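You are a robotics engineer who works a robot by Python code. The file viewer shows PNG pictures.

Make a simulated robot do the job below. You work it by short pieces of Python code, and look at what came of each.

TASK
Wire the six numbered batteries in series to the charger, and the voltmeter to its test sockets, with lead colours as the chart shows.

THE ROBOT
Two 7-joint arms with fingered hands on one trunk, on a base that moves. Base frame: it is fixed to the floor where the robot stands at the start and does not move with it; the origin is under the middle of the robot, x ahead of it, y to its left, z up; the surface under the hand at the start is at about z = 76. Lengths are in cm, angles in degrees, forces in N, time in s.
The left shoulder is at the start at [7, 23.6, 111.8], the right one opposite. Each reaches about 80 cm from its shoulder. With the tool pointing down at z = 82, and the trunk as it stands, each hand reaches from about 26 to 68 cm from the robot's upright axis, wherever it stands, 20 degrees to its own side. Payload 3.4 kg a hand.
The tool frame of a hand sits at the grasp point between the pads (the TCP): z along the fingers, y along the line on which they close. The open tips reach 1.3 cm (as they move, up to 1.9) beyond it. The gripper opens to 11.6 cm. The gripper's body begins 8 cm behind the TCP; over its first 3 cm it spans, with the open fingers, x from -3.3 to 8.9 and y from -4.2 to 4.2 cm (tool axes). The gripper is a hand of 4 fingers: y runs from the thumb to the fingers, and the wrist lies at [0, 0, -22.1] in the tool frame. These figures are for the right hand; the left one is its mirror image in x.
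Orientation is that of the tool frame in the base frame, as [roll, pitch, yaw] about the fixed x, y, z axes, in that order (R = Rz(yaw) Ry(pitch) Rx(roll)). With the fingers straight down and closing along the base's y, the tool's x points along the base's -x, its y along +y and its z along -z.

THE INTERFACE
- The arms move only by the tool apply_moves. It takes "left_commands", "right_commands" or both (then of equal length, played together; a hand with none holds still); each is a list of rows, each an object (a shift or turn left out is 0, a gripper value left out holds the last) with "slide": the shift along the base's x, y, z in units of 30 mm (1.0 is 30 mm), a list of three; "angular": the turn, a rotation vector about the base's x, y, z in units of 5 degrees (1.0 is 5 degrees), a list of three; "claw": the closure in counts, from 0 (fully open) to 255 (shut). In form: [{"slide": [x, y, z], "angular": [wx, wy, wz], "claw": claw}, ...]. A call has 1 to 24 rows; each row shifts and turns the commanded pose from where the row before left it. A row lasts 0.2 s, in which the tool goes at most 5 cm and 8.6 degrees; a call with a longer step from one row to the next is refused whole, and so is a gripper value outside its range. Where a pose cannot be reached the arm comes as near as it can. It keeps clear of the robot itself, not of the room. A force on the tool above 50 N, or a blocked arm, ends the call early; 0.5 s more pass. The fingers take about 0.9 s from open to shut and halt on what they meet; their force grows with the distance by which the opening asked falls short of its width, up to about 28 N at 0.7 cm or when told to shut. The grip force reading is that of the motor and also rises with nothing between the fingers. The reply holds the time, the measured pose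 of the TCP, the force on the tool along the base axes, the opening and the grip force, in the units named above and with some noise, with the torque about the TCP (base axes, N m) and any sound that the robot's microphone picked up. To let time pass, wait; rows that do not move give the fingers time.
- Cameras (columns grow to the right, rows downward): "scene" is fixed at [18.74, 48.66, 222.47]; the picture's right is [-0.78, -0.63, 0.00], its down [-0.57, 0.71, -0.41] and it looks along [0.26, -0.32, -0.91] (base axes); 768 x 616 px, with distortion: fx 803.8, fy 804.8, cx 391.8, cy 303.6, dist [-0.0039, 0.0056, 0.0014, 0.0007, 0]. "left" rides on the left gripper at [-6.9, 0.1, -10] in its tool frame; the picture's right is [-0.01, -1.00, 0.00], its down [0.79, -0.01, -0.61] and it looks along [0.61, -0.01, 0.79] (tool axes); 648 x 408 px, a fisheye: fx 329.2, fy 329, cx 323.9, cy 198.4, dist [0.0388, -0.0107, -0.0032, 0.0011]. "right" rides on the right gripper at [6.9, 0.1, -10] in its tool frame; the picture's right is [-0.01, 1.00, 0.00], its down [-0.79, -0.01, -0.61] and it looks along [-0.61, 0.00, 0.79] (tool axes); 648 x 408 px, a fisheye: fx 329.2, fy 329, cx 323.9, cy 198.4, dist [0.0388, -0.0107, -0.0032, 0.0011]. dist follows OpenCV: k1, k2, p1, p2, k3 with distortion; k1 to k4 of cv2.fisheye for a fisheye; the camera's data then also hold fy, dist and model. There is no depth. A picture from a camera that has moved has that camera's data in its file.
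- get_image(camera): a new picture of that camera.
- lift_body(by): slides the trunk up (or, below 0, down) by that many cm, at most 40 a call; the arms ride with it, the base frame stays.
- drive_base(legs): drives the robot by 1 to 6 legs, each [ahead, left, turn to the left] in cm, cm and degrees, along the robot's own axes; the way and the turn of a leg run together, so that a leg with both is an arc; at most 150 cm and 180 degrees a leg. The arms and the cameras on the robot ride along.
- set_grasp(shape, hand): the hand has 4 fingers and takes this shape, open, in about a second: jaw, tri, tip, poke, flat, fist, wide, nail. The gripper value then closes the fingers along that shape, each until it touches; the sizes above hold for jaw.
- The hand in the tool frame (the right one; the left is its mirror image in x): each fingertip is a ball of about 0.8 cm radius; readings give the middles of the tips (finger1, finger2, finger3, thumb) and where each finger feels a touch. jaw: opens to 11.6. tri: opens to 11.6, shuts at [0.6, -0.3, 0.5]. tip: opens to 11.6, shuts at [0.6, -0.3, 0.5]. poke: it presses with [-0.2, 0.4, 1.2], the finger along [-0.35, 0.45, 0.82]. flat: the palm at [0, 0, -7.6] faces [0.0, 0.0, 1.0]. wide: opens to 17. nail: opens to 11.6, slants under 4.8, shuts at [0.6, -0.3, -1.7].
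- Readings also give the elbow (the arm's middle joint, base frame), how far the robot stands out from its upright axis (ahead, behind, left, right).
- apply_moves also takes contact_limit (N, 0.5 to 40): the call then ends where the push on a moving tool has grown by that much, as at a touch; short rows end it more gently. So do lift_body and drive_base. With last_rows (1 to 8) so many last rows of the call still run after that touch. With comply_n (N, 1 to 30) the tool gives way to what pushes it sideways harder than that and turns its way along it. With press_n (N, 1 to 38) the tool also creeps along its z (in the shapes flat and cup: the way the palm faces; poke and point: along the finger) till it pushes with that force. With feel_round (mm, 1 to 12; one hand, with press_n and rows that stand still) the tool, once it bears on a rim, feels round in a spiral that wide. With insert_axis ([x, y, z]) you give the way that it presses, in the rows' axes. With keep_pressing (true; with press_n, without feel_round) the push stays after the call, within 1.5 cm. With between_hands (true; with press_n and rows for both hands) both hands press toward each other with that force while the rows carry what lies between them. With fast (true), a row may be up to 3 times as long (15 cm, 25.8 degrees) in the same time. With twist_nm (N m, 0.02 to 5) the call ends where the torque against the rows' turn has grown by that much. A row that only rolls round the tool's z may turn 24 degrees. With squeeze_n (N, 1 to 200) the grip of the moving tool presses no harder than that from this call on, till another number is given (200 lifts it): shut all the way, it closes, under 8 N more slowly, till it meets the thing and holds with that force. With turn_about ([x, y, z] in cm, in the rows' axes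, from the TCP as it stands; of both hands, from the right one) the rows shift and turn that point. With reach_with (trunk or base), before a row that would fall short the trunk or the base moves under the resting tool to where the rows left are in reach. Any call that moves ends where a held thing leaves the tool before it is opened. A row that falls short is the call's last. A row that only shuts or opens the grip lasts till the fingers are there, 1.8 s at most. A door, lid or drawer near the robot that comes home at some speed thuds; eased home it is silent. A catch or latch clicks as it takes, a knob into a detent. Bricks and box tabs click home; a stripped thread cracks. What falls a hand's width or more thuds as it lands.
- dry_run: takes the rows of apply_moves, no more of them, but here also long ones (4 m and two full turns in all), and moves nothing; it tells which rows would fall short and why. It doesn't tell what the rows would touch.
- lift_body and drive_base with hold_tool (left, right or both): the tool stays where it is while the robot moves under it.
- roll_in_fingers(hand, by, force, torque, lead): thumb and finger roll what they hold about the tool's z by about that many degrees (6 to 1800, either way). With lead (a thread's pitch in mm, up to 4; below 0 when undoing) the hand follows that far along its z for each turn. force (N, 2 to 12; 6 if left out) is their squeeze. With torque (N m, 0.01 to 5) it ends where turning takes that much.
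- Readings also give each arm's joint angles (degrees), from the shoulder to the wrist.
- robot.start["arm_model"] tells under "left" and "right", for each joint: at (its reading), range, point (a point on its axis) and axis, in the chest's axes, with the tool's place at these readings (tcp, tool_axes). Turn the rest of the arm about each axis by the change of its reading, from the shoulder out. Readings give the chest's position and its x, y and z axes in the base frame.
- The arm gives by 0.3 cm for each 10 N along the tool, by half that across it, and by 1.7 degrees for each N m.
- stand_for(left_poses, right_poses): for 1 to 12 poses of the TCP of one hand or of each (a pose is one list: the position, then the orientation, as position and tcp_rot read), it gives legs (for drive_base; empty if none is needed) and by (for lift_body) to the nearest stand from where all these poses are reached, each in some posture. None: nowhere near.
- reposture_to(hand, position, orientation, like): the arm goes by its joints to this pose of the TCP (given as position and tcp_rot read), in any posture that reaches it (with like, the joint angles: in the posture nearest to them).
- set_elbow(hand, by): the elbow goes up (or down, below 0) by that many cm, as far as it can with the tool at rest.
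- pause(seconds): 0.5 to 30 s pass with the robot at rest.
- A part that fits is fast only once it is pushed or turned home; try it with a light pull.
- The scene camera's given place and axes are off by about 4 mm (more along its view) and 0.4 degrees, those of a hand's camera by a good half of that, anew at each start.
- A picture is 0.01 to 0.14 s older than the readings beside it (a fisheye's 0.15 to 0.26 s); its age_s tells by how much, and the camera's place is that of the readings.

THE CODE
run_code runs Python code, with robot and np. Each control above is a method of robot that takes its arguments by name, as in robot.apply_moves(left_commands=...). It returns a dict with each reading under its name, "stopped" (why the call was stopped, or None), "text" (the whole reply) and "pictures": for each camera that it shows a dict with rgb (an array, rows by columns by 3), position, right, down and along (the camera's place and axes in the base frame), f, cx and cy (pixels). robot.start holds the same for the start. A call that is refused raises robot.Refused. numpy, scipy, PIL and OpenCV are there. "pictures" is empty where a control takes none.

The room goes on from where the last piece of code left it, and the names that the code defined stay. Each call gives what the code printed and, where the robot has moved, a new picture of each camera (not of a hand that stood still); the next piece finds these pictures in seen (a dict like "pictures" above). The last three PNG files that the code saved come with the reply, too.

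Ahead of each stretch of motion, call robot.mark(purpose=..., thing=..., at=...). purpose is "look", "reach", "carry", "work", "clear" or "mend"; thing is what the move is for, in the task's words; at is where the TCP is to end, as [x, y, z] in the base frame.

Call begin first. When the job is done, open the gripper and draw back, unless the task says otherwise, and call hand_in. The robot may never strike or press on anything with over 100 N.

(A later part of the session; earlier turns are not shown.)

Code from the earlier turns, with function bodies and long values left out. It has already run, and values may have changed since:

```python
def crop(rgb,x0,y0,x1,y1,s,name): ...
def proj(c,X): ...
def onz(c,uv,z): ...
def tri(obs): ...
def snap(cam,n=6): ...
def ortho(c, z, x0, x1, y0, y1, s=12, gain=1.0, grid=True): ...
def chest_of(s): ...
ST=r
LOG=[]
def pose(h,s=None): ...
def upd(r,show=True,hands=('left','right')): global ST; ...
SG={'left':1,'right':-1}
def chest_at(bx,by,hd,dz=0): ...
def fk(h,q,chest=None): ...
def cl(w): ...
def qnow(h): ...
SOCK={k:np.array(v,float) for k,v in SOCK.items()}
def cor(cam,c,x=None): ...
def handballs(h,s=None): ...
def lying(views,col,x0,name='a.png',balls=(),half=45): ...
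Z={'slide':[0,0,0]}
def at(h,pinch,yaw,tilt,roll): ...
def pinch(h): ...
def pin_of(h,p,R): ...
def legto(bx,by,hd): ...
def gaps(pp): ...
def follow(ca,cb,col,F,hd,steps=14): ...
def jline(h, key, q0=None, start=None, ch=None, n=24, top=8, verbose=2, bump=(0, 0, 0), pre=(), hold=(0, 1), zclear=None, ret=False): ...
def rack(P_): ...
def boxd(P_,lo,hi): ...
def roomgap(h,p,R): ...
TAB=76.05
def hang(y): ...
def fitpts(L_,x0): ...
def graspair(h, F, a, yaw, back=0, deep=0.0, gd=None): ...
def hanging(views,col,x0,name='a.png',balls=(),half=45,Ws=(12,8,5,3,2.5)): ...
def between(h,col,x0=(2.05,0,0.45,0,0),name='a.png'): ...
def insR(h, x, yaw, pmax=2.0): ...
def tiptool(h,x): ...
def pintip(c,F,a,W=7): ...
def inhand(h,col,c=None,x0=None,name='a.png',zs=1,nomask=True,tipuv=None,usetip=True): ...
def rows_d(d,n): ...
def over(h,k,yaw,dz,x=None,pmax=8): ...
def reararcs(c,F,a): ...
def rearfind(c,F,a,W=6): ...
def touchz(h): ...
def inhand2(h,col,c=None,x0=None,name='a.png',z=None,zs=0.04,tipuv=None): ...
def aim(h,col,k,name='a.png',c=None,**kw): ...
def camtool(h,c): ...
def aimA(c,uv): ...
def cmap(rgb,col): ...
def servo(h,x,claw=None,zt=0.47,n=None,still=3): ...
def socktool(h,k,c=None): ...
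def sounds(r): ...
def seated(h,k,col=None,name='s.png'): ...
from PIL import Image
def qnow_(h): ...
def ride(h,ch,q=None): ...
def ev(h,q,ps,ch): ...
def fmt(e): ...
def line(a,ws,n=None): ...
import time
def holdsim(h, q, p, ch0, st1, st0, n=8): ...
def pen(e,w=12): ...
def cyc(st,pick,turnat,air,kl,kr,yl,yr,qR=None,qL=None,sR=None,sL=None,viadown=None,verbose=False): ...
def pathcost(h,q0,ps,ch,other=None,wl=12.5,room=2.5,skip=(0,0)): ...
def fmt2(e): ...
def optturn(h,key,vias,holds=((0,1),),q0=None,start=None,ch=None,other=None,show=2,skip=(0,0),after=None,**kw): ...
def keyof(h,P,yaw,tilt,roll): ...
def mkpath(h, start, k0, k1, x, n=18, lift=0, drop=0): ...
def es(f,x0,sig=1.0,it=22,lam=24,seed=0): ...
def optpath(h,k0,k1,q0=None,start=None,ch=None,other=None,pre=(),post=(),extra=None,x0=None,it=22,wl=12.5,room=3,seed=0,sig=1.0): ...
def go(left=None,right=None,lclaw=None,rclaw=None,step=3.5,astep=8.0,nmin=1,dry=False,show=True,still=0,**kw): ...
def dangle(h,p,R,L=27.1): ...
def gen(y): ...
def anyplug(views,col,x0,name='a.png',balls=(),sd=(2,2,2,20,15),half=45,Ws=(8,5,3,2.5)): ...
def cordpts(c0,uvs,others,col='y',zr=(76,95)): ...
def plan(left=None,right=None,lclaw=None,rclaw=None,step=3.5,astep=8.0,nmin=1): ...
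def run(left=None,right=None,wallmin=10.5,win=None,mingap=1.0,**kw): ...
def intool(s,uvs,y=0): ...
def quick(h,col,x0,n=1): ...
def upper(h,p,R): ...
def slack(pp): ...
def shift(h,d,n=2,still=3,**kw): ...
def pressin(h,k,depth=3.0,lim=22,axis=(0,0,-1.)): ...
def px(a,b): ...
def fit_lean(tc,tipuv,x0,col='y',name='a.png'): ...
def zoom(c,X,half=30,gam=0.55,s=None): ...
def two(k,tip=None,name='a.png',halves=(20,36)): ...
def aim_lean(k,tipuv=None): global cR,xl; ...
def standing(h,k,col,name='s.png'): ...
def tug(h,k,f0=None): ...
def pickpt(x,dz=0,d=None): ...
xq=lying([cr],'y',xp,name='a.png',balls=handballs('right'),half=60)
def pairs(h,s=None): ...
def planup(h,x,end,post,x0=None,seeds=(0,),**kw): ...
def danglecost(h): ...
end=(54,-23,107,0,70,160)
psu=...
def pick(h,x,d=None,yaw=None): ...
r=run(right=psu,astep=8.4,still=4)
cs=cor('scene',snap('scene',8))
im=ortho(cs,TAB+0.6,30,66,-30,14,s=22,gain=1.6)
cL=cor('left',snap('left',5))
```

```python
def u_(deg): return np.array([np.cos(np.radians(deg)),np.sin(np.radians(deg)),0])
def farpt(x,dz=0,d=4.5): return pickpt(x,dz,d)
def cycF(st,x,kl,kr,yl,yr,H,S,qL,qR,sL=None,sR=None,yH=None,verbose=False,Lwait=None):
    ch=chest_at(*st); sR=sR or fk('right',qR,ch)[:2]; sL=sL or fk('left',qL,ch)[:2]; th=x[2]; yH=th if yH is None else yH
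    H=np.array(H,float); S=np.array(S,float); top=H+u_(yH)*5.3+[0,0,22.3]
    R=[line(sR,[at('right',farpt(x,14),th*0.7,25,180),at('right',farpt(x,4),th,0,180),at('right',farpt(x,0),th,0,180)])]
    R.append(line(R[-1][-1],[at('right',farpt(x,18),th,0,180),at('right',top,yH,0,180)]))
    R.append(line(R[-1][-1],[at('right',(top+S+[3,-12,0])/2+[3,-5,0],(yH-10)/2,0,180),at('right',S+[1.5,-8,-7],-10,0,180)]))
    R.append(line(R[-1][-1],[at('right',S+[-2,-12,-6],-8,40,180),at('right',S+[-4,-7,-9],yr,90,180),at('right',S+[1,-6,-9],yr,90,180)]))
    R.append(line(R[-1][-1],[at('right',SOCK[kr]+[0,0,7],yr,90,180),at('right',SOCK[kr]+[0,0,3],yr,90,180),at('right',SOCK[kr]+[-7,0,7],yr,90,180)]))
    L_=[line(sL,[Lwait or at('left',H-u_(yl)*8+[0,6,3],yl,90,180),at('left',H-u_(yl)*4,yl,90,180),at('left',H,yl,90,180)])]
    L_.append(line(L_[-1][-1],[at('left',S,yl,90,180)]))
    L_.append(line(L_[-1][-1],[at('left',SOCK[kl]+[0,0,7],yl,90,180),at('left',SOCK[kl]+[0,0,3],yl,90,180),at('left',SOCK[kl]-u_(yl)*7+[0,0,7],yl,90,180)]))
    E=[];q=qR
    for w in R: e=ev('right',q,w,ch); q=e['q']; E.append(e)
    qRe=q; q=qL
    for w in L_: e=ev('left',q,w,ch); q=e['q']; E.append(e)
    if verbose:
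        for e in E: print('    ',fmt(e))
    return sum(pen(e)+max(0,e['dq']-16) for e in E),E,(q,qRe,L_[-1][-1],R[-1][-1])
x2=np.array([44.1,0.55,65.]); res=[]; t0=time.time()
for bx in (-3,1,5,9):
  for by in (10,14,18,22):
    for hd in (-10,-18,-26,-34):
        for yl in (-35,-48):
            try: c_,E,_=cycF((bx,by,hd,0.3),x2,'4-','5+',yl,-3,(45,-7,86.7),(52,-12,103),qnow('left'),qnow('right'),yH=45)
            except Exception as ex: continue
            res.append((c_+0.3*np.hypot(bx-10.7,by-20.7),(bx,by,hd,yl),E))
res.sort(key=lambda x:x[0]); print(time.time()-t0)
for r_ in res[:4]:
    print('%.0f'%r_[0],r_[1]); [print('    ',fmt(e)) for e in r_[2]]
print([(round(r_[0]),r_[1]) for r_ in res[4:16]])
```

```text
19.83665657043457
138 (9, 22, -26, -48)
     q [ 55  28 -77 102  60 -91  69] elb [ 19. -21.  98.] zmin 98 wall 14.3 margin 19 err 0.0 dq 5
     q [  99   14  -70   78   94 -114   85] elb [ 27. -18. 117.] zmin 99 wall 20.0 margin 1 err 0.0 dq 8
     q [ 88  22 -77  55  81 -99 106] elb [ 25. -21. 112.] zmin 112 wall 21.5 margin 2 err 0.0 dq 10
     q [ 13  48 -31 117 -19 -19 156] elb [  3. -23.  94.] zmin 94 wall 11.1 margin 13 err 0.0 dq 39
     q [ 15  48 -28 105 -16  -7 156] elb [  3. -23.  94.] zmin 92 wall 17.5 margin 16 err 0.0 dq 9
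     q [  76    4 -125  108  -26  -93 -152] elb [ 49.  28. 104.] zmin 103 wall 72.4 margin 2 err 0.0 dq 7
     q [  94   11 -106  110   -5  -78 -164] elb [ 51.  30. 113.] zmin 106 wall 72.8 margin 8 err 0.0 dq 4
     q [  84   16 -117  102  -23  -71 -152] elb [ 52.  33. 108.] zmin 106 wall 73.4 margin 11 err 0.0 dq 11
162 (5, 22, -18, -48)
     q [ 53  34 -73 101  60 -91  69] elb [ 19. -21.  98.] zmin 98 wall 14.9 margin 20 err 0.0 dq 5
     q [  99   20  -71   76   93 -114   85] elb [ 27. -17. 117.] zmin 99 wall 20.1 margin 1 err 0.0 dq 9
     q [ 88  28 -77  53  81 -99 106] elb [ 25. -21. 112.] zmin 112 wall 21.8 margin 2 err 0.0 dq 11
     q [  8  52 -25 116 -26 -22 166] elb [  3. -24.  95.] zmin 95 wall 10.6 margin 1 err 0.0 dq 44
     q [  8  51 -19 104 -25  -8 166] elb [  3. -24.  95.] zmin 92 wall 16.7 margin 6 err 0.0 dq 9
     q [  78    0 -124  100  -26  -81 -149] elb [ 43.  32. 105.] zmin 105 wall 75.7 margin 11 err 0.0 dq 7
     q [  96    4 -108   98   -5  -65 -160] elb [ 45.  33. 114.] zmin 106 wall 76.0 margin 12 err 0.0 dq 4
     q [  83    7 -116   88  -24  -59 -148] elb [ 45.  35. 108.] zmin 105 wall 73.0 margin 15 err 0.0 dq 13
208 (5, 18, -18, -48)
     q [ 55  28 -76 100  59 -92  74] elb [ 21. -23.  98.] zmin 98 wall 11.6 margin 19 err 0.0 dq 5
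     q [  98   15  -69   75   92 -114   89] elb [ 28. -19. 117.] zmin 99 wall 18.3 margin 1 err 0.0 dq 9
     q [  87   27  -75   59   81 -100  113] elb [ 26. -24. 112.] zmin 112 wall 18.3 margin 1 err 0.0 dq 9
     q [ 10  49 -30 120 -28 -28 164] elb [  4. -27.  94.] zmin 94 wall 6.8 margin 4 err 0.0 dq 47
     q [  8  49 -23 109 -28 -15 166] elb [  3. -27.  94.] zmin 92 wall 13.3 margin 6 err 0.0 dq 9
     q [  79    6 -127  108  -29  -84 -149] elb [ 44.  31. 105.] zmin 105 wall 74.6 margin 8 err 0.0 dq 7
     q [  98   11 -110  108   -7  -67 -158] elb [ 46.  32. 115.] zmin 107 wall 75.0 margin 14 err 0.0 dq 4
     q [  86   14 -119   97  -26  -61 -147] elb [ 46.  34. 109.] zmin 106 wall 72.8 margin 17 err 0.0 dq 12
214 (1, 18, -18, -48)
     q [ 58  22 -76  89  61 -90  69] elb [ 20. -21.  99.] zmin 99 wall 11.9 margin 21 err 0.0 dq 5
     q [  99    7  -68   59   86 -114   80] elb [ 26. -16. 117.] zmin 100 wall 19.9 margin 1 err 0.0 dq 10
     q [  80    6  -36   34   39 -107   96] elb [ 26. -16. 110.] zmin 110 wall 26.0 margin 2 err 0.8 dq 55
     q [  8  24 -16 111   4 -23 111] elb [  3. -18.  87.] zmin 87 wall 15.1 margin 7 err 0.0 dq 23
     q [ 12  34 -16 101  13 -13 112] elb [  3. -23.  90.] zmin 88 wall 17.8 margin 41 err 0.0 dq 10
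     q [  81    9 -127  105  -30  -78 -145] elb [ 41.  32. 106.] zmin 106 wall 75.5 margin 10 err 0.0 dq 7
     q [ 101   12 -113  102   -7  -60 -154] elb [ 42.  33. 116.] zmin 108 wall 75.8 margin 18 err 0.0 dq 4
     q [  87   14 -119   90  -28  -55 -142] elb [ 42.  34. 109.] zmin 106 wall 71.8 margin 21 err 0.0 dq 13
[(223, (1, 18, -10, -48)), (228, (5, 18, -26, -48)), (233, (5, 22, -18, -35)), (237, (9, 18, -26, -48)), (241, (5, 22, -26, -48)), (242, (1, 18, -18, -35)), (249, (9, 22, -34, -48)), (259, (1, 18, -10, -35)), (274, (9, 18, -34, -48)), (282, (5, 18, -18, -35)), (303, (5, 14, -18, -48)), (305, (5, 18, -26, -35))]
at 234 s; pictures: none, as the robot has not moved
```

```python
def cycF(st,x,kl,kr,yl,yr,H,S,qL,qR,sL=None,sR=None,yH=None,tt=0,verbose=False,yrel=-10):
    ch=chest_at(*st); sR=sR or fk('right',qR,ch)[:2]; sL=sL or fk('left',qL,ch)[:2]; th=x[2]; yH=th if yH is None else yH
    H=np.array(H,float); S=np.array(S,float); top=H+u_(yH)*5.3*(1-tt/110)+[0,0,22.3+tt/20]
    R=[line(sR,[at('right',farpt(x,14),th*0.7,25,180),at('right',farpt(x,4),th,0,180),at('right',farpt(x,0),th,0,180)])]
    R.append(line(R[-1][-1],[at('right',farpt(x,18),th,0,180),at('right',top,yH,tt,180)]))
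    R.append(line(R[-1][-1],[at('right',(top+S+[3,-12,0])/2+[3,-5,0],(yH+yrel)/2,tt,180),at('right',S+[1.5,-8,-7],yrel,tt,180)]))
    R.append(line(R[-1][-1],[at('right',S+[-2,-11,-7],(yrel+yr)/2,50,180),at('right',S+[-4,-7,-9],yr,90,180),at('right',S+[1,-6,-9],yr,90,180)]))
    R.append(line(R[-1][-1],[at('right',SOCK[kr]+[0,0,7],yr,90,180),at('right',SOCK[kr]+[0,0,3],yr,90,180),at('right',SOCK[kr]+[-7,0,7],yr,90,180)]))
    L_=[line(sL,[at('left',H-u_(yl)*5+[0,3,3],yl,90,180),at('left',H,yl,90,180)])]
    L_.append(line(L_[-1][-1],[at('left',S,yl,90,180)]))
    L_.append(line(L_[-1][-1],[at('left',SOCK[kl]+[0,0,7],yl,90,180),at('left',SOCK[kl]+[0,0,3],yl,90,180),at('left',SOCK[kl]-u_(yl)*7+[0,0,7],yl,90,180)]))
    E=[];q=qR
    for w in R: e=ev('right',q,w,ch); q=e['q']; E.append(e)
    qRe=q; q=qL
    for w in L_: e=ev('left',q,w,ch); q=e['q']; E.append(e)
    if verbose:
        for e in E: print('    ',fmt(e))
    return sum(pen(e)+max(0,e['dq']-16) for e in E),E,(q,qRe,L_[-1][-1],R[-1][-1])
res=[]; t0=time.time()
for dz in (0,7,13):
 for bx in (5,9,13):
  for by in (16,20,24):
    for hd in (-14,-22,-30):
        for yl,yr in ((-48,3),(-40,8)):
            try: c_,E,_=cycF((bx,by,hd,dz),x2,'4-','5+',yl,yr,(46,-7,86.7),(53,-11,103),qnow('left'),qnow('right'),yH=45,tt=18,yrel=5)
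            except Exception as ex: continue
            res.append((c_+0.3*np.hypot(bx-10.7,by-20.7),(bx,by,hd,dz,yl,yr),E))
res.sort(key=lambda x:x[0]); print(time.time()-t0)
for r_ in res[:4]:
    print('%.0f'%r_[0],r_[1]); [print('    ',fmt(e)) for e in r_[2]]
print([(round(r_[0]),r_[1]) for r_ in res[4:16]])
```

```text
21.89667296409607
3 (5, 24, -30, 7, -48, 3)
     q [ 55  16 -81  77  57 -81  56] elb [ 16. -15. 104.] zmin 104 wall 16.2 margin 29 err 0.0 dq 6
     q [  80   13  -55   78   77 -102   74] elb [ 21. -17. 116.] zmin 105 wall 23.7 margin 12 err 0.0 dq 5
     q [ 73  15 -60  52  62 -82  85] elb [ 20. -17. 113.] zmin 113 wall 24.8 margin 14 err 0.0 dq 12
     q [ 25  33 -41  90  32   0  99] elb [  3. -18.  98.] zmin 98 wall 17.2 margin 39 err 0.0 dq 14
     q [ 42  42 -62  74  40  16 108] elb [  5. -22. 103.] zmin 100 wall 18.7 margin 42 err 0.0 dq 15
     q [  71    5 -130   92  -29  -86 -142] elb [ 45.  28. 108.] zmin 108 wall 72.5 margin 15 err 0.0 dq 9
     q [  92   14 -117  102  -13  -73 -152] elb [ 48.  31. 119.] zmin 110 wall 72.9 margin 19 err 0.0 dq 4
     q [  79   13 -124   87  -28  -68 -140] elb [ 48.  31. 112.] zmin 109 wall 70.7 margin 23 err 0.0 dq 13
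3 (9, 24, -30, 13, -48, 3)
     q [ 47  19 -82  79  51 -76  57] elb [ 17. -15. 107.] zmin 107 wall 16.3 margin 26 err 0.0 dq 7
     q [  69   21  -54   94   74 -100   78] elb [ 21. -19. 117.] zmin 108 wall 22.4 margin 15 err 0.0 dq 6
     q [ 61  23 -57  67  58 -79  89] elb [ 20. -19. 114.] zmin 114 wall 22.3 margin 16 err 0.0 dq 8
     q [ 19  37 -44  88  38  11  92] elb [  4. -18. 104.] zmin 104 wall 17.9 margin 42 err 0.0 dq 11
     q [ 34  43 -61  71  38  25 106] elb [  6. -21. 108.] zmin 105 wall 19.7 margin 39 err 0.0 dq 16
     q [  60   -2 -133   80  -32  -88 -139] elb [ 45.  27. 110.] zmin 110 wall 70.8 margin 11 err 0.0 dq 10
     q [  83    8 -120   99  -19  -80 -150] elb [ 51.  29. 120.] zmin 111 wall 71.1 margin 16 err 0.0 dq 5
     q [  71    7 -128   80  -31  -73 -137] elb [ 49.  29. 114.] zmin 112 wall 69.1 margin 19 err 0.0 dq 15
8 (5, 24, -30, 7, -40, 8)
     q [ 55  16 -81  77  57 -81  56] elb [ 16. -15. 104.] zmin 104 wall 16.2 margin 29 err 0.0 dq 6
     q [  80   13  -55   78   77 -102   74] elb [ 21. -17. 116.] zmin 105 wall 23.7 margin 12 err 0.0 dq 5
     q [ 73  15 -60  52  62 -82  85] elb [ 20. -17. 113.] zmin 113 wall 24.8 margin 14 err 0.0 dq 12
     q [ 42  43 -65  87  65  12  82] elb [  4. -22. 104.] zmin 103 wall 16.8 margin 39 err 0.0 dq 17
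     q [ 59  45 -89  70  55  27 108] elb [  7. -24. 108.] zmin 106 wall 16.8 margin 34 err 0.0 dq 17
     q [  67    1 -126   88  -25  -92 -146] elb [ 43.  27. 107.] zmin 107 wall 71.0 margin 11 err 0.0 dq 9
     q [  87   10 -112   99  -10  -81 -158] elb [ 48.  29. 117.] zmin 109 wall 71.3 margin 14 err 0.0 dq 4
     q [  76    8 -120   83  -22  -76 -146] elb [ 46.  29. 111.] zmin 108 wall 69.1 margin 17 err 0.0 dq 14
8 (9, 20, -22, 13, -40, 8)
     q [ 42  25 -80  88  47 -78  67] elb [ 20. -20. 106.] zmin 106 wall 12.8 margin 21 err 0.0 dq 7
     q [  64   27  -50  105   73 -103   88] elb [ 25. -23. 115.] zmin 107 wall 18.7 margin 12 err 0.0 dq 6
     q [ 53  34 -51  84  55 -83 100] elb [ 20. -25. 112.] zmin 112 wall 17.1 margin 14 err 0.0 dq 6
     q [  3  39 -28  98  17   9 108] elb [  4. -21. 103.] zmin 103 wall 12.2 margin 32 err 0.0 dq 12
     q [ 12  47 -37  83  21  22 115] elb [  6. -24. 106.] zmin 104 wall 16.4 margin 52 err 0.0 dq 11
     q [  57   -7 -133   79  -32  -92 -142] elb [ 42.  26. 109.] zmin 109 wall 69.9 margin 10 err 0.0 dq 9
     q [  80    2 -117   97  -18  -84 -154] elb [ 48.  28. 119.] zmin 110 wall 70.2 margin 17 err 0.0 dq 5
     q [  68   -1 -126   77  -28  -77 -142] elb [ 46.  27. 113.] zmin 111 wall 67.3 margin 11 err 0.0 dq 16
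[(8, (5, 20, -30, 7, -48, 3)), (10, (9, 20, -22, 13, -48, 3)), (11, (13, 24, -30, 13, -48, 3)), (12, (5, 24, -22, 7, -48, 3)), (12, (9, 24, -30, 7, -48, 3)), (13, (9, 20, -30, 13, -48, 3)), (13, (5, 20, -22, 13, -48, 3)), (14, (5, 20, -22, 13, -40, 8)), (14, (5, 20, -22, 7, -48, 3)), (15, (5, 20, -22, 7, -40, 8)), (17, (5, 20, -30, 13, -48, 3)), (17, (5, 20, -30, 7, -40, 8))]
at 234 s; pictures: none, as the robot has not moved
```

```python
robot.mark(purpose='reach',thing='yellow lead for 4- to 5+',at=[43,-1.5,80])
r=upd(robot.drive_base(legs=[legto(6,23,-27.5)]),False); r=upd(robot.lift_body(by=8),True); print(r['robot x, y, heading'])
cs=cor('scene',snap('scene',8)); im=ortho(cs,TAB+0.6,30,66,-22,22,s=22,gain=1.6); (im if isinstance(im,Image.Image) else Image.fromarray(im)).save('o.png')
```

```text
t 237.0 stopped: None
  left p [47.44, 2.01, 104.85] rot [-22.1, 89.9, -67.6] F [0.0, -0.1, 0.0] T [0.04, -0.03, 0.01] w 3.05 gf 0.1
     q [91.5, 24.9, -124.7, 132.6, -21.8, -94.5, -154.6] elb [50.55, 37.26, 118.71] tips [[-1.93, 2.35, 0.51], [1.91, 2.34, 0.36], [1.95, -2.16, 0.37], [-1.87, -2.32, 0.43]]
  right p [55.83, -14.61, 116.38] rot [137.0, -62.2, 52.8] F [0.4, -0.4, -0.7] T [-0.01, 0.03, 0.0] w 0.0 gf 4.9
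     q [54.6, 44.6, -39.6, 111.8, 52.1, -52.5, 89.8] elb [9.43, -25.23, 109.74] tips [[1.92, 0.55, -1.81], [-1.91, 0.7, -1.84], [-1.93, -0.66, -1.91], [1.89, -0.53, -1.71]]
    stands out: [62.8, 26.3, 39.9, 49.3]
    chest position: [6.5, 23.01, 119.8]
[6.24, 23.55, -27.3]
at 237 s; pictures: scene, right, left, o.png
```

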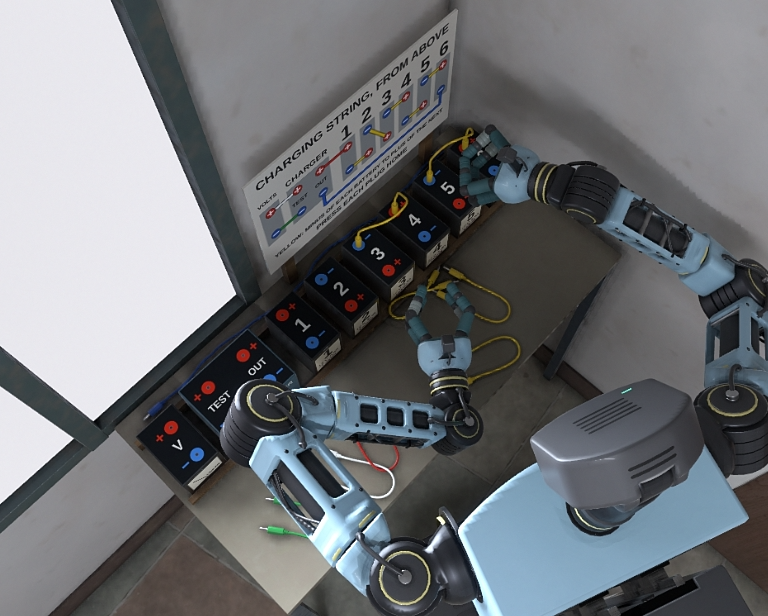

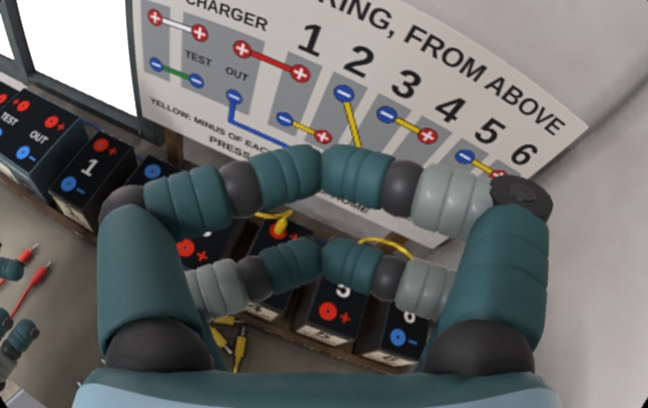

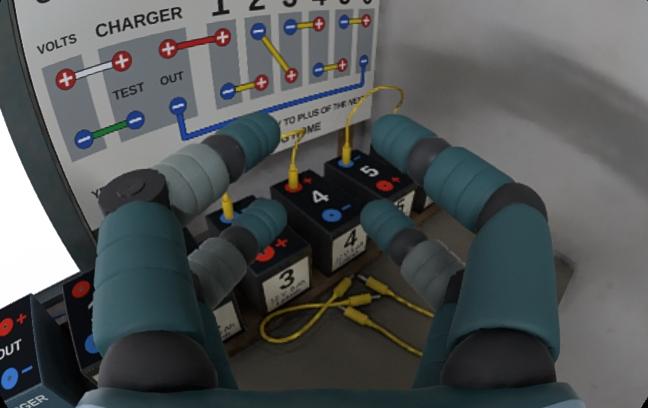

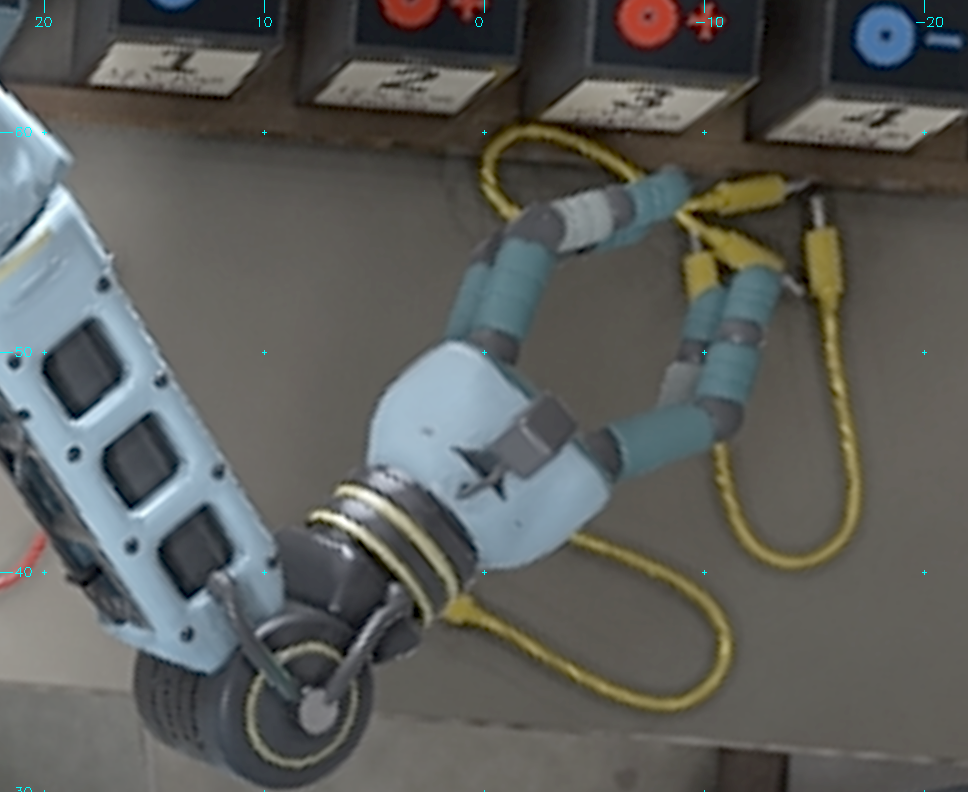

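```python
cs237=cs; cL237=cor('left',snap('left',10))
crop((255*(cL237['rgb']/255.)**0.6).astype(np.uint8),230,250,440,370,6,'b.png')
x2=np.array([44.0,0.7,66.])
wl=[at('left',(50,10,98),-52,90,180),at('left',(50.5,14,90),-56,90,180)]
wr=[at('right',farpt(x2,17)+[3,-5,0],40,25,180),at('right',farpt(x2,4),x2[2],0,180)]
r=run(wl,wr,rclaw=cl(2.3),win={'left':(0,0.6)},step=4,astep=8,still=2,mingap=2.5)
cr=cor('right',snap('right',5))
xq=lying([cr],'y',x2,name='a.png',balls=handballs('right'),half=60); print(xq-x2)
```

```text
left q [  80   51 -146  124  -67  -76 -135] elb [ 48.  51. 114.] elb zmin 114 wall(elb,wrist) 84.2 60.8 wrist zmin 92 margin 1 err 0.0 dq 9
 right q [ 55  22 -79  89  57 -86  61] elb [ 17. -18. 105.] elb zmin 105 wall(elb,wrist) 15.5 26.3 wrist zmin 101 margin 29 err 0.0 dq 5
 rows 11 hand gap 6.1
t 240.5 stopped: None
  left p [50.13, 14.54, 92.06] rot [34.1, 89.7, -21.6] F [0.2, 0.4, -0.3] T [0.0, 0.0, -0.01] w 3.06 gf 0.0
     q [67.7, 58.5, -131.7, 123.8, -72.3, -67.4, -139.4] elb [46.05, 54.05, 112.29] tips [[-1.93, 2.35, 0.51], [1.88, 2.31, 0.52], [1.95, -2.16, 0.37], [-1.87, -2.32, 0.43]]
  right p [43.03, -1.69, 79.03] rot [-179.6, -0.3, 66.0] F [-0.7, 0.2, 0.9] T [0.01, 0.0, 0.02] w 2.23 gf 0.0
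     q [52.9, 22.1, -77.2, 88.8, 56.4, -86.6, 60.2] elb [16.87, -17.82, 104.4] tips [[1.9, 1.88, -1.73], [-1.92, 2.08, -1.69], [-1.9, -1.99, -1.71], [1.88, -1.94, -1.67]]
    left_mean force: [-0.11, 0.01, 0.07]
    right_mean force: [0.42, -0.18, -0.5]
    left joints allow a turn about the tool's z of: [30.0, -310.0]
    right joints allow a turn about the tool's z of: [140.0, -240.0]
    stands out: [51.5, 26.3, 53.3, 38.1]
    chest position: [6.51, 23.04, 119.84]
plug face [44.12  1.03 76.65] heading 64.6 n [36] rms 0.24
[ 0.12  0.33 -1.36]
at 241 s; pictures: scene, right, left, b.png, a.png
```

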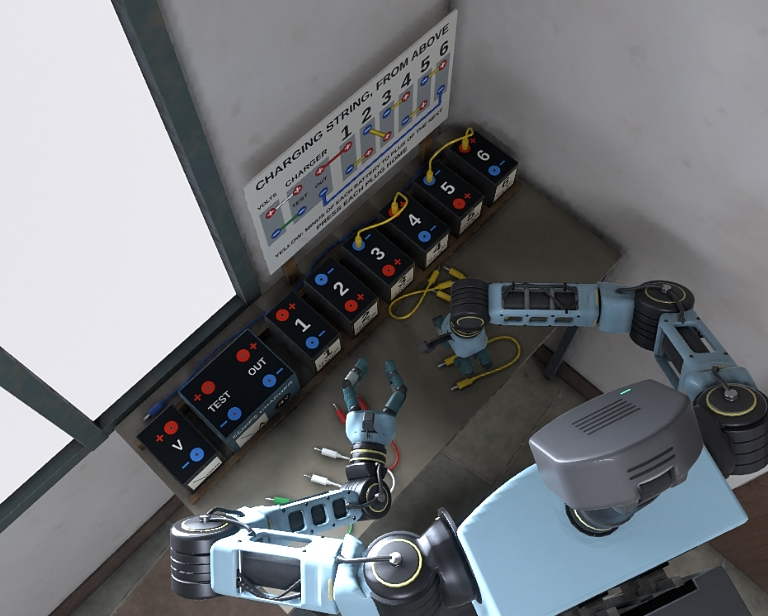

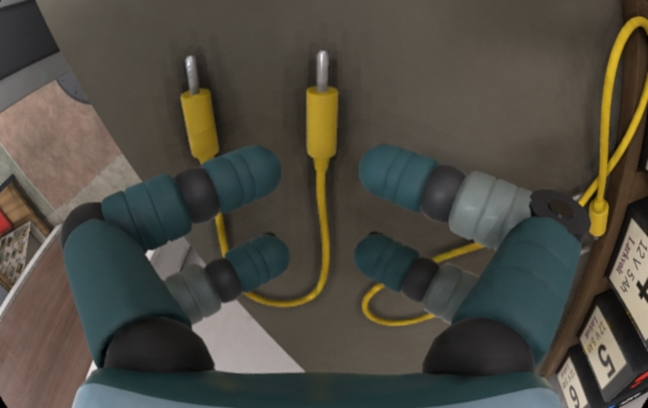

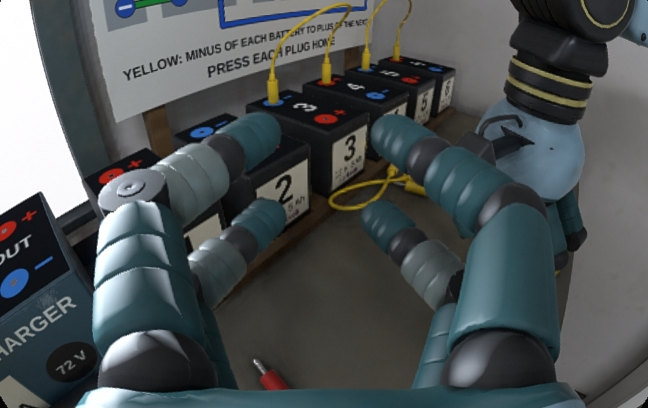

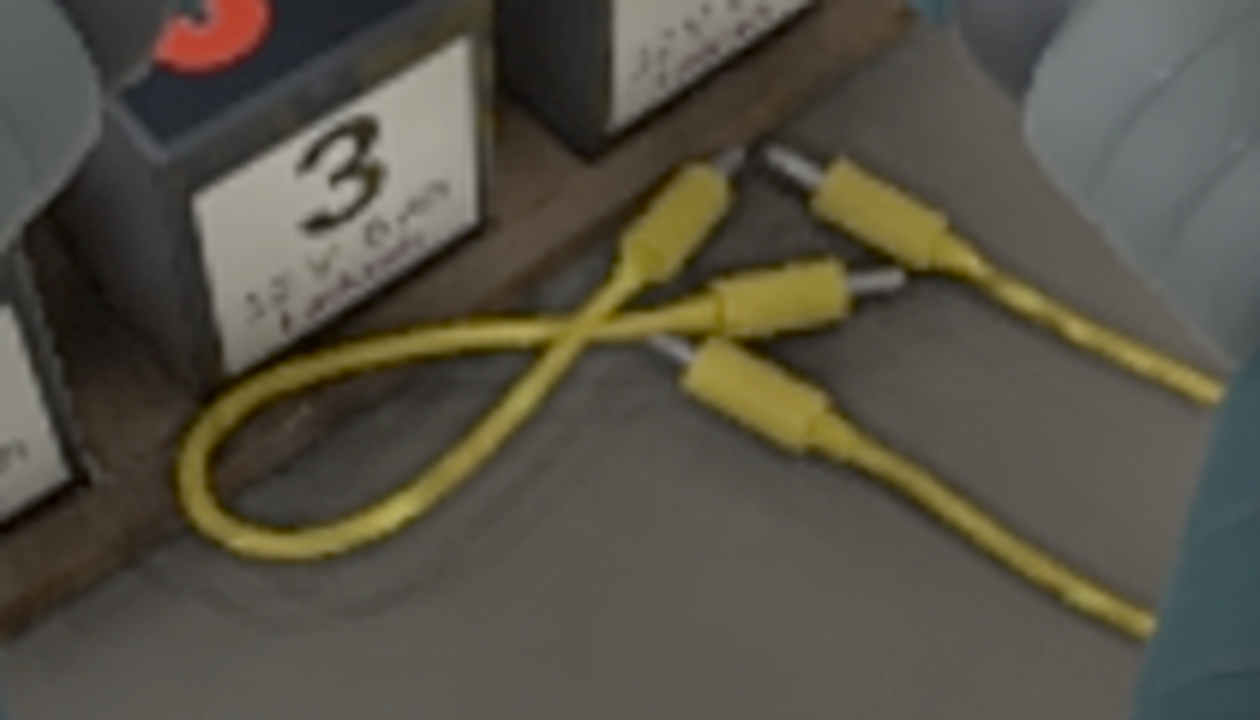

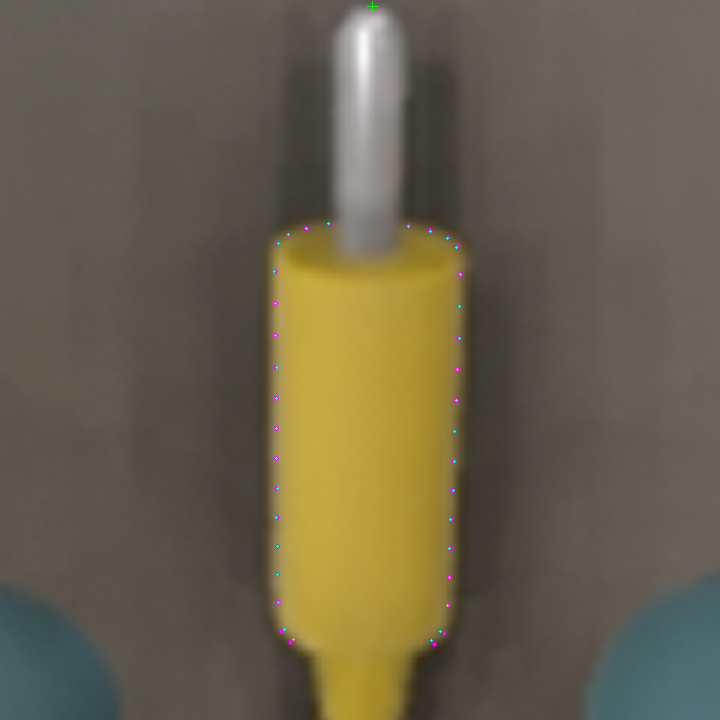

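```python
def pickF(h,x,roll=180,dn=0.8,surf=TAB,yaw=None):
    yaw=x[2] if yaw is None else yaw; d=dn+3.8 if roll==180 else dn
    P_=pickpt(x,0.05,d); P_[2]+=surf-TAB
    r=go(**{h:[at(h,P_,yaw,0,roll)]},step=1.6,show=False)
    for i in range(3):
        r=upd(robot.apply_moves(**{h+'_commands':[Z]*3},press_n=4),False); print('on table z',r[h+'_position'],r.get(h+'_mean force'),r.get(h+'_touch'))
        if r[h+'_ft_force'][2]>2.5: break
    r=upd(robot.apply_moves(**{h+'_commands':[{'claw':255}]+[Z]*3},press_n=4,squeeze_n=5),False); print('shut',r[h+'_position'],r.get(h+'_mean force'),pairs(h),r.get(h+'_touch'),r[h+'_fingertips'])
    return r
robot.mark(purpose='reach',thing='yellow lead for 4- to 5+',at=at('right',farpt(xq,0),xq[2],0,180)[0].round(1).tolist())
r=pickF('right',xq)
if max(pairs('right'))>2.0:
    robot.mark(purpose='carry',thing='yellow lead for 4- to 5+',at=[49,0,108])
    r=upd(robot.apply_moves(right_commands=rows_d([0,0,3.2],4)),False); print(pairs('right'),r.get('right_touch'),r['right_fingertips'])
c=snap('right',6); crop(c['rgb'],260,70,390,320,4,'a.png')
```

```text
on table z [43.1, -1.48, 75.14] [0.09, -0.09, -0.02] None
on table z [43.16, -1.34, 75.16] [-0.39, -0.5, 2.94] [[2.14, 1.64, -0.92], [-1.65, 1.87, -0.78], [-1.63, -1.75, -0.86], [2.07, -1.7, -0.86]]
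shut [43.2, -1.33, 75.2] [-0.05, 0.09, 4.85] (1.6, 2.52) [[1.83, 0.64, -1.62], [-1.58, 0.39, -0.95], [-1.58, -0.29, -0.9], [1.89, -0.6, -1.59]] [[1.86, 1.23, -1.84], [-1.88, 0.84, -1.61], [-1.84, -0.76, -1.63], [1.94, -1.29, -1.85]]
(1.33, 2.41) [[1.83, 0.49, -1.72], None, None, [1.84, -0.54, -1.65]] [[1.9, 1.19, -1.78], [-1.85, 0.66, -1.9], [-1.89, -0.67, -1.79], [1.89, -1.22, -1.75]]
at 246 s; pictures: scene, right, a.png
```

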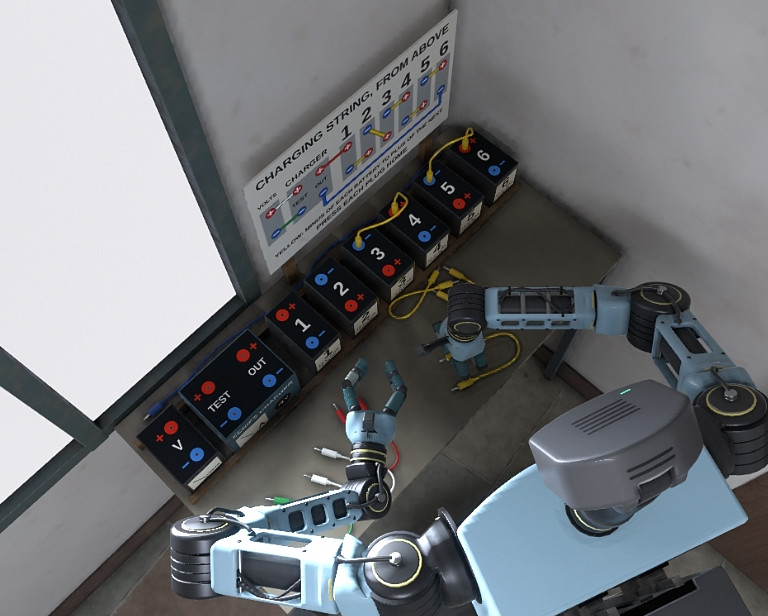

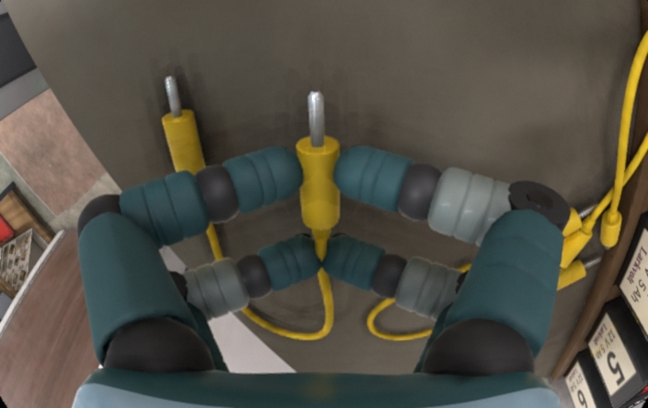

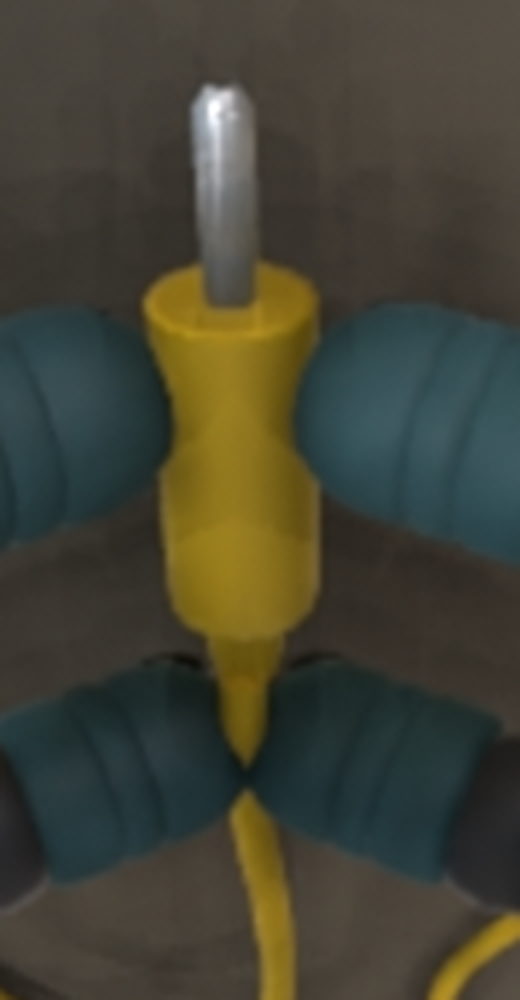

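```python
P0=pinch('right'); top=np.array([47.5,-2.5,110.5])
r=run(right=[at('right',P0+[0,0,16],xq[2],0,180),at('right',top-[1.5,0,4],58,10,180),at('right',top,54,15,180)],step=2.2,astep=4,still=3); print(pairs('right'),sounds(r))
cL=cor('left',snap('left',3)); cR=cor('right',snap('right',3)); cs=cor('scene',snap('scene',3))
```

```text
right q [  77   17  -53   89   79 -108   74] elb [ 22. -18. 116.] elb zmin 105 wall(elb,wrist) 22.6 38.6 wrist zmin 100 margin 7 err 0.0 dq 3
 rows 15 hand gap 5.7
t 249.9 stopped: None
  right p [48.79, -0.82, 109.51] rot [179.9, -15.1, 53.8] F [-0.3, -0.7, -1.2] T [0.05, 0.0, 0.02] w 0.67 gf 5.0
     q [81.1, 20.5, -59.3, 89.6, 84.8, -102.5, 74.7] elb [21.38, -19.57, 117.38] tips [[1.86, 1.05, -1.93], [-1.85, 0.66, -1.9], [-1.89, -0.67, -1.79], [1.89, -1.22, -1.75]]
    left_mean force: [-0.11, 0.02, -0.13]
    right_mean force: [0.53, -0.19, 0.14]
    right_touch: [[1.9, 0.48, -1.63], -, -, [1.89, -0.67, -1.56]]
    right joints allow a turn about the tool's z of: [100.0, -240.0]
    stands out: [55.8, 26.3, 53.3, 38.1]
    chest position: [6.57, 23.18, 120.22]
(1.33, 2.27) []
at 250 s; pictures: scene, right
```

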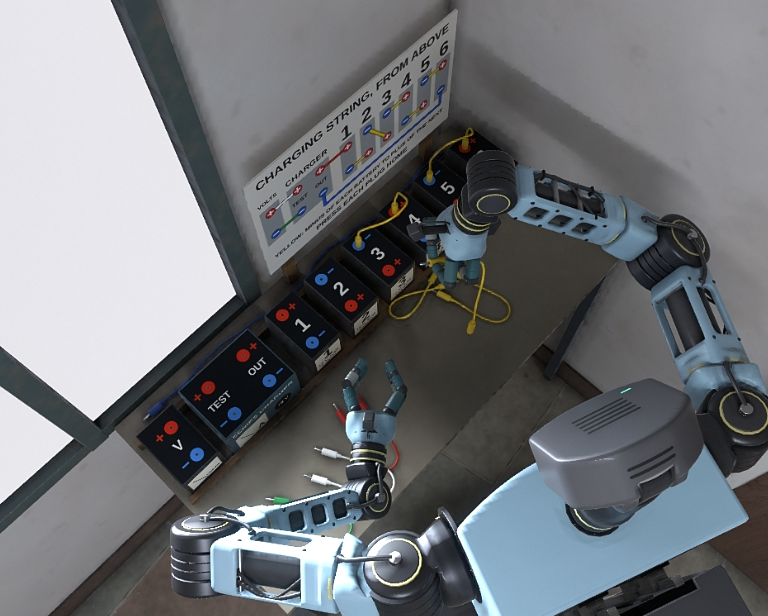

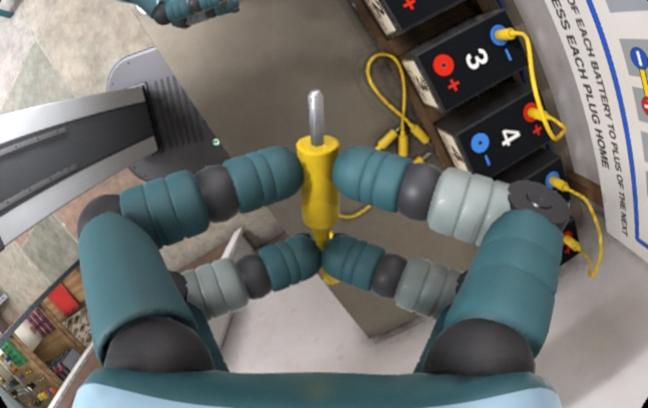

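```python
X=tri([(cs,[470,333]),(cR,[331,236])]); print(X,onz(cs,[470,333],84),proj(cL,X[0]))
F=X[0]; yl=-48
wl=[graspair('left',F+[1,5,2],np.array([0,0,-1.]),-52,back=8),graspair('left',F,np.array([0,0,-1.]),yl,back=5)]
robot.mark(purpose='reach',thing='free plug of the yellow lead',at=wl[-1][0].round(1).tolist())
r=run(wl,None,lclaw=cl(2.8),step=3.5,still=3)
cL=cor('left',snap('left',3)); cR=cor('right',snap('right',3)); cs=cor('scene',snap('scene',3))
xh=hanging([cL,cs],'y',[*F,0,0],name='a.png',balls=handballs('right')+handballs('left'),Ws=(20,12,8,5,3,2.5))
```

```text
(array([42.32, -5.8 , 91.75]), [4.513517524107222, 4.513517524107226]) [42.76 -3.96 84.  ] [547.22 103.6 ]
 left q [  62   13 -118  118  -40  -96 -167] elb [ 46.  34. 106.] elb zmin 106 wall(elb,wrist) 77.6 57.1 wrist zmin 92 margin 4 err 0.0 dq 13
 rows 7 hand gap 11.1
t 253.1 stopped: None
  left p [38.63, -1.65, 97.51] rot [-100.3, 89.8, -148.3] F [0.8, -0.8, 1.0] T [0.0, 0.02, -0.03] w 2.8 gf 0.1
     q [56.0, 16.7, -112.3, 119.1, -44.3, -91.8, -171.5] elb [45.34, 35.31, 103.86] tips [[-1.85, 2.15, 0.39], [1.9, 2.27, 0.39], [1.95, -2.16, 0.37], [-1.95, -2.14, 0.44]]
    left_mean force: [0.29, -0.58, -0.17]
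    right_mean force: [0.03, 0.02, -0.37]
    right_touch: [[1.86, 0.47, -1.71], -, -, [1.89, -0.62, -1.56]]
    left joints allow a turn about the tool's z of: [50.0, -360.0]
    stands out: [55.8, 26.3, 35.5, 38.2]
    chest position: [6.61, 23.09, 119.9]
hanging face [43.25 -5.97 90.99] lean [ 16.1 -14.1] n [17, 22] rms 0.75
at 253 s; pictures: scene, left, a.png
```

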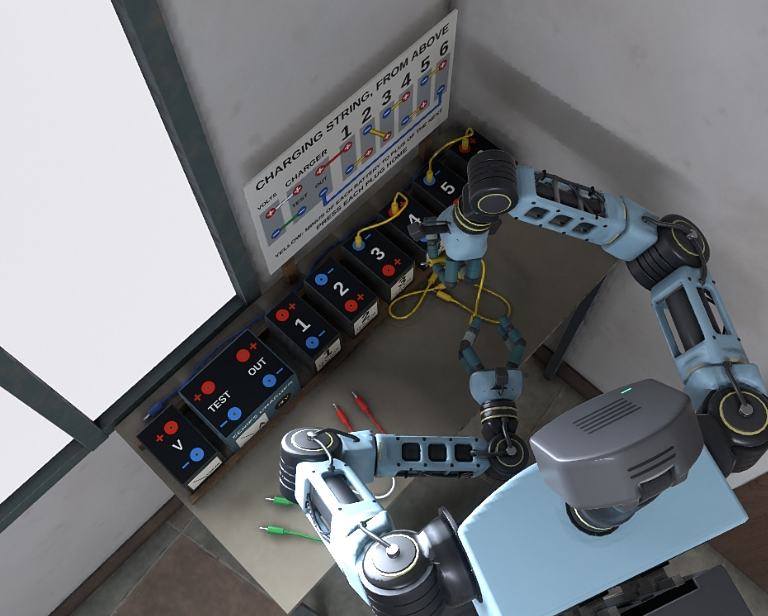

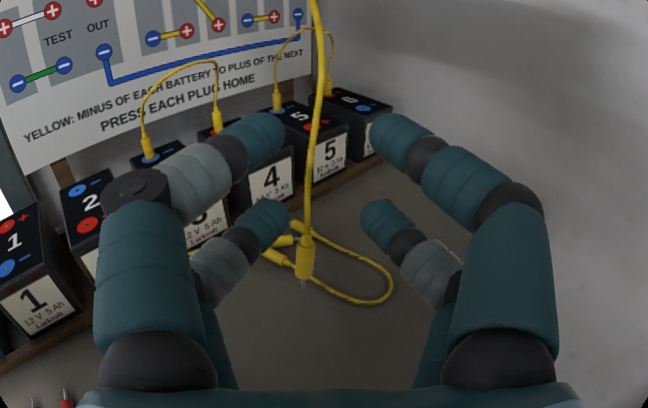

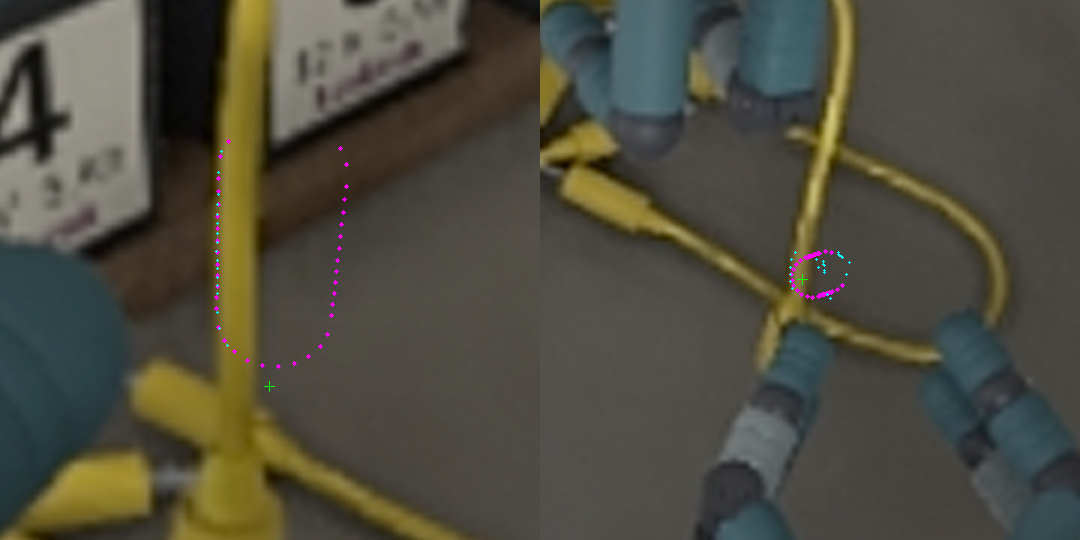

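```python
X=tri([(cs,[470,333]),(cL,[304,277])]); print(X)
xh=hanging([cL,cs],'y',[*X[0],0,0],name='a.png',balls=handballs('right')+handballs('left'),Ws=(6,4,3,2.5))
F,a=hang(xh); ch=chest_of(ST)
for yl in (-42,-48,-55):
    w=line(pose('left'),[graspair('left',F,a,yl,back=3),graspair('left',F,a,yl)]); e=ev('left',qnow('left'),w,ch); print(yl,fmt(e))
    w2=line(w[-1],[at('left',(53,-11,103),yl,90,180)]); e=ev('left',e['q'],w2,ch); print('   up',fmt(e))
    w3=line(w2[-1],[at('left',SOCK['4-']+[0,0,7],yl,90,180),at('left',SOCK['4-']+[0,0,3],yl,90,180)]); e=ev('left',e['q'],w3,ch); print('   sock',fmt(e))
```

```text
(array([41.91, -3.  , 87.89]), [0.5193198927565985, 0.5193198927566024])
hanging face [42.07 -3.68 87.9 ] lean [ 7.5 -5.9] n [19, 0] rms 0.75
-42 q [  51   10 -115   99  -55  -95 -162] elb [ 43.  33. 102.] zmin 101 wall 77.2 margin 5 err 0.0 dq 9
   up q [  70   12  -98  100  -23  -76 -171] elb [ 48.  32. 110.] zmin 103 wall 76.0 margin 0 err 0.0 dq 7
   sock q [  59   -2 -105   52  -41  -54 -144] elb [ 42.  27. 105.] zmin 105 wall 70.7 margin 4 err 0.0 dq 10
-48 q [  54   14 -117  102  -56  -89 -160] elb [ 44.  35. 103.] zmin 102 wall 78.6 margin 6 err 0.0 dq 8
   up q [  72   17  -99  102  -24  -68 -170] elb [ 48.  34. 111.] zmin 104 wall 78.0 margin 2 err 0.0 dq 6
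   sock q [  60    2 -105   55  -47  -49 -140] elb [ 43.  28. 105.] zmin 105 wall 72.3 margin 6 err 0.0 dq 9
-55 q [  57   18 -120  105  -58  -83 -157] elb [ 45.  36. 104.] zmin 104 wall 80.2 margin 7 err 0.0 dq 9
   up q [  76   21 -103  104  -25  -60 -164] elb [ 49.  35. 113.] zmin 106 wall 79.7 margin 8 err 0.0 dq 6
   sock q [  62    5 -107   56  -54  -43 -131] elb [ 44.  30. 106.] zmin 106 wall 73.5 margin 12 err 0.0 dq 9
at 253 s; pictures: a.png
```

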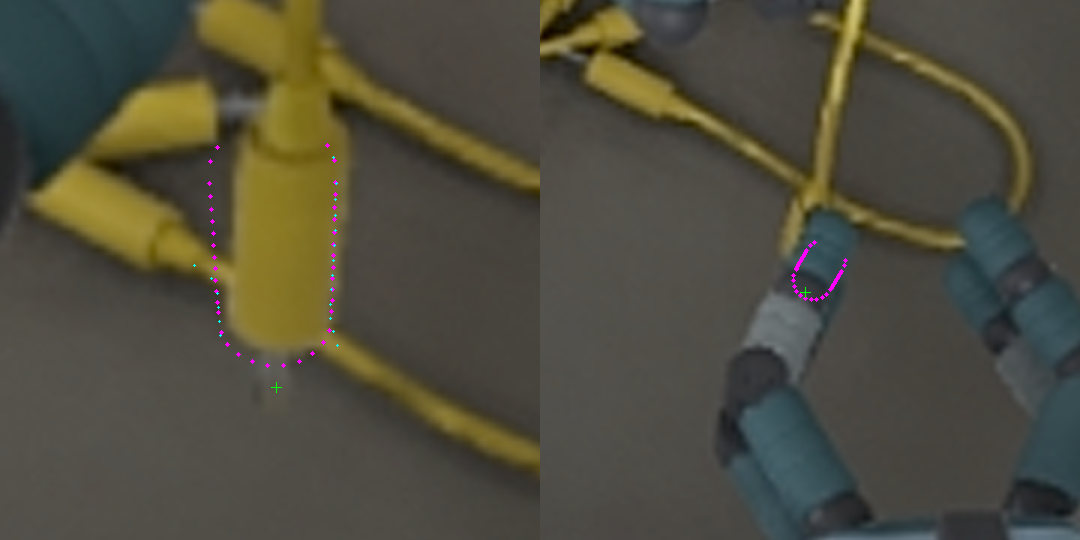

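```python
def ovpx(c,F,a,half,A,B):
    u0=proj(c,F-a*0.8); return np.array([int(u0[0]-half),int(u0[1]-half)])+(np.array([A,B])+0.5)/6-0.5
us=ovpx(cs,F,a,45,790-540,250); ul=ovpx(cL,F,a,45,278,330); ul2=ovpx(cL,F,a,45,298,88); us2=ovpx(cs,F,a,45,822-540,165)
X=tri([(cs,us),(cL,ul)]); X2=tri([(cs,us2),(cL,ul2)]); print(X,X2)
F=X[0]; yl=-52
r=run([graspair('left',F,np.array([0,0,-1.]),yl,back=3.5)],None,step=2.5,still=3)
cL=cor('left',snap('left',4)); cR=cor('right',snap('right',4)); cs=cor('scene',snap('scene',4))
xh=hanging([cL,cs],'y',[*F,0,0],name='a.png',balls=handballs('right')+handballs('left'),Ws=(10,6,4,3,2.5))
```

```text
(array([43.75, -5.28, 84.8 ]), [0.021696736710034508, 0.021696736710050797]) (array([44.22, -6.65, 87.92]), [0.2899610429444667, 0.28996104294447506])
 left q [  55   18 -117  106  -50  -82 -159] elb [ 45.  37. 103.] elb zmin 103 wall(elb,wrist) 80.0 57.2 wrist zmin 90 margin 4 err 0.0 dq 4
 rows 4 hand gap 10.9
t 254.6 stopped: None
  left p [41.43, -2.45, 90.1] rot [135.5, 89.7, 83.7] F [0.4, 0.1, -0.1] T [0.03, -0.03, 0.01] w 2.8 gf 0.1
     q [54.1, 18.3, -116.9, 105.5, -50.1, -81.3, -158.8] elb [44.95, 36.81, 102.97] tips [[-1.85, 2.15, 0.39], [1.9, 2.27, 0.39], [1.95, -2.16, 0.37], [-1.95, -2.14, 0.44]]
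    left_mean force: [-0.05, -0.17, -0.49]
    right_mean force: [-0.08, 0.1, -0.39]
    right_touch: [[1.8, 0.48, -1.66], -, -, [2.0, -0.59, -1.68]]
    left joints allow a turn about the tool's z of: [40.0, -350.0]
    stands out: [55.8, 26.3, 36.2, 38.2]
    chest position: [6.61, 23.09, 119.9]
hanging face [43.54 -5.47 85.61] lean [ 5.3 -2. ] n [36, 38] rms 0.33
at 255 s; pictures: scene, left, a.png
```

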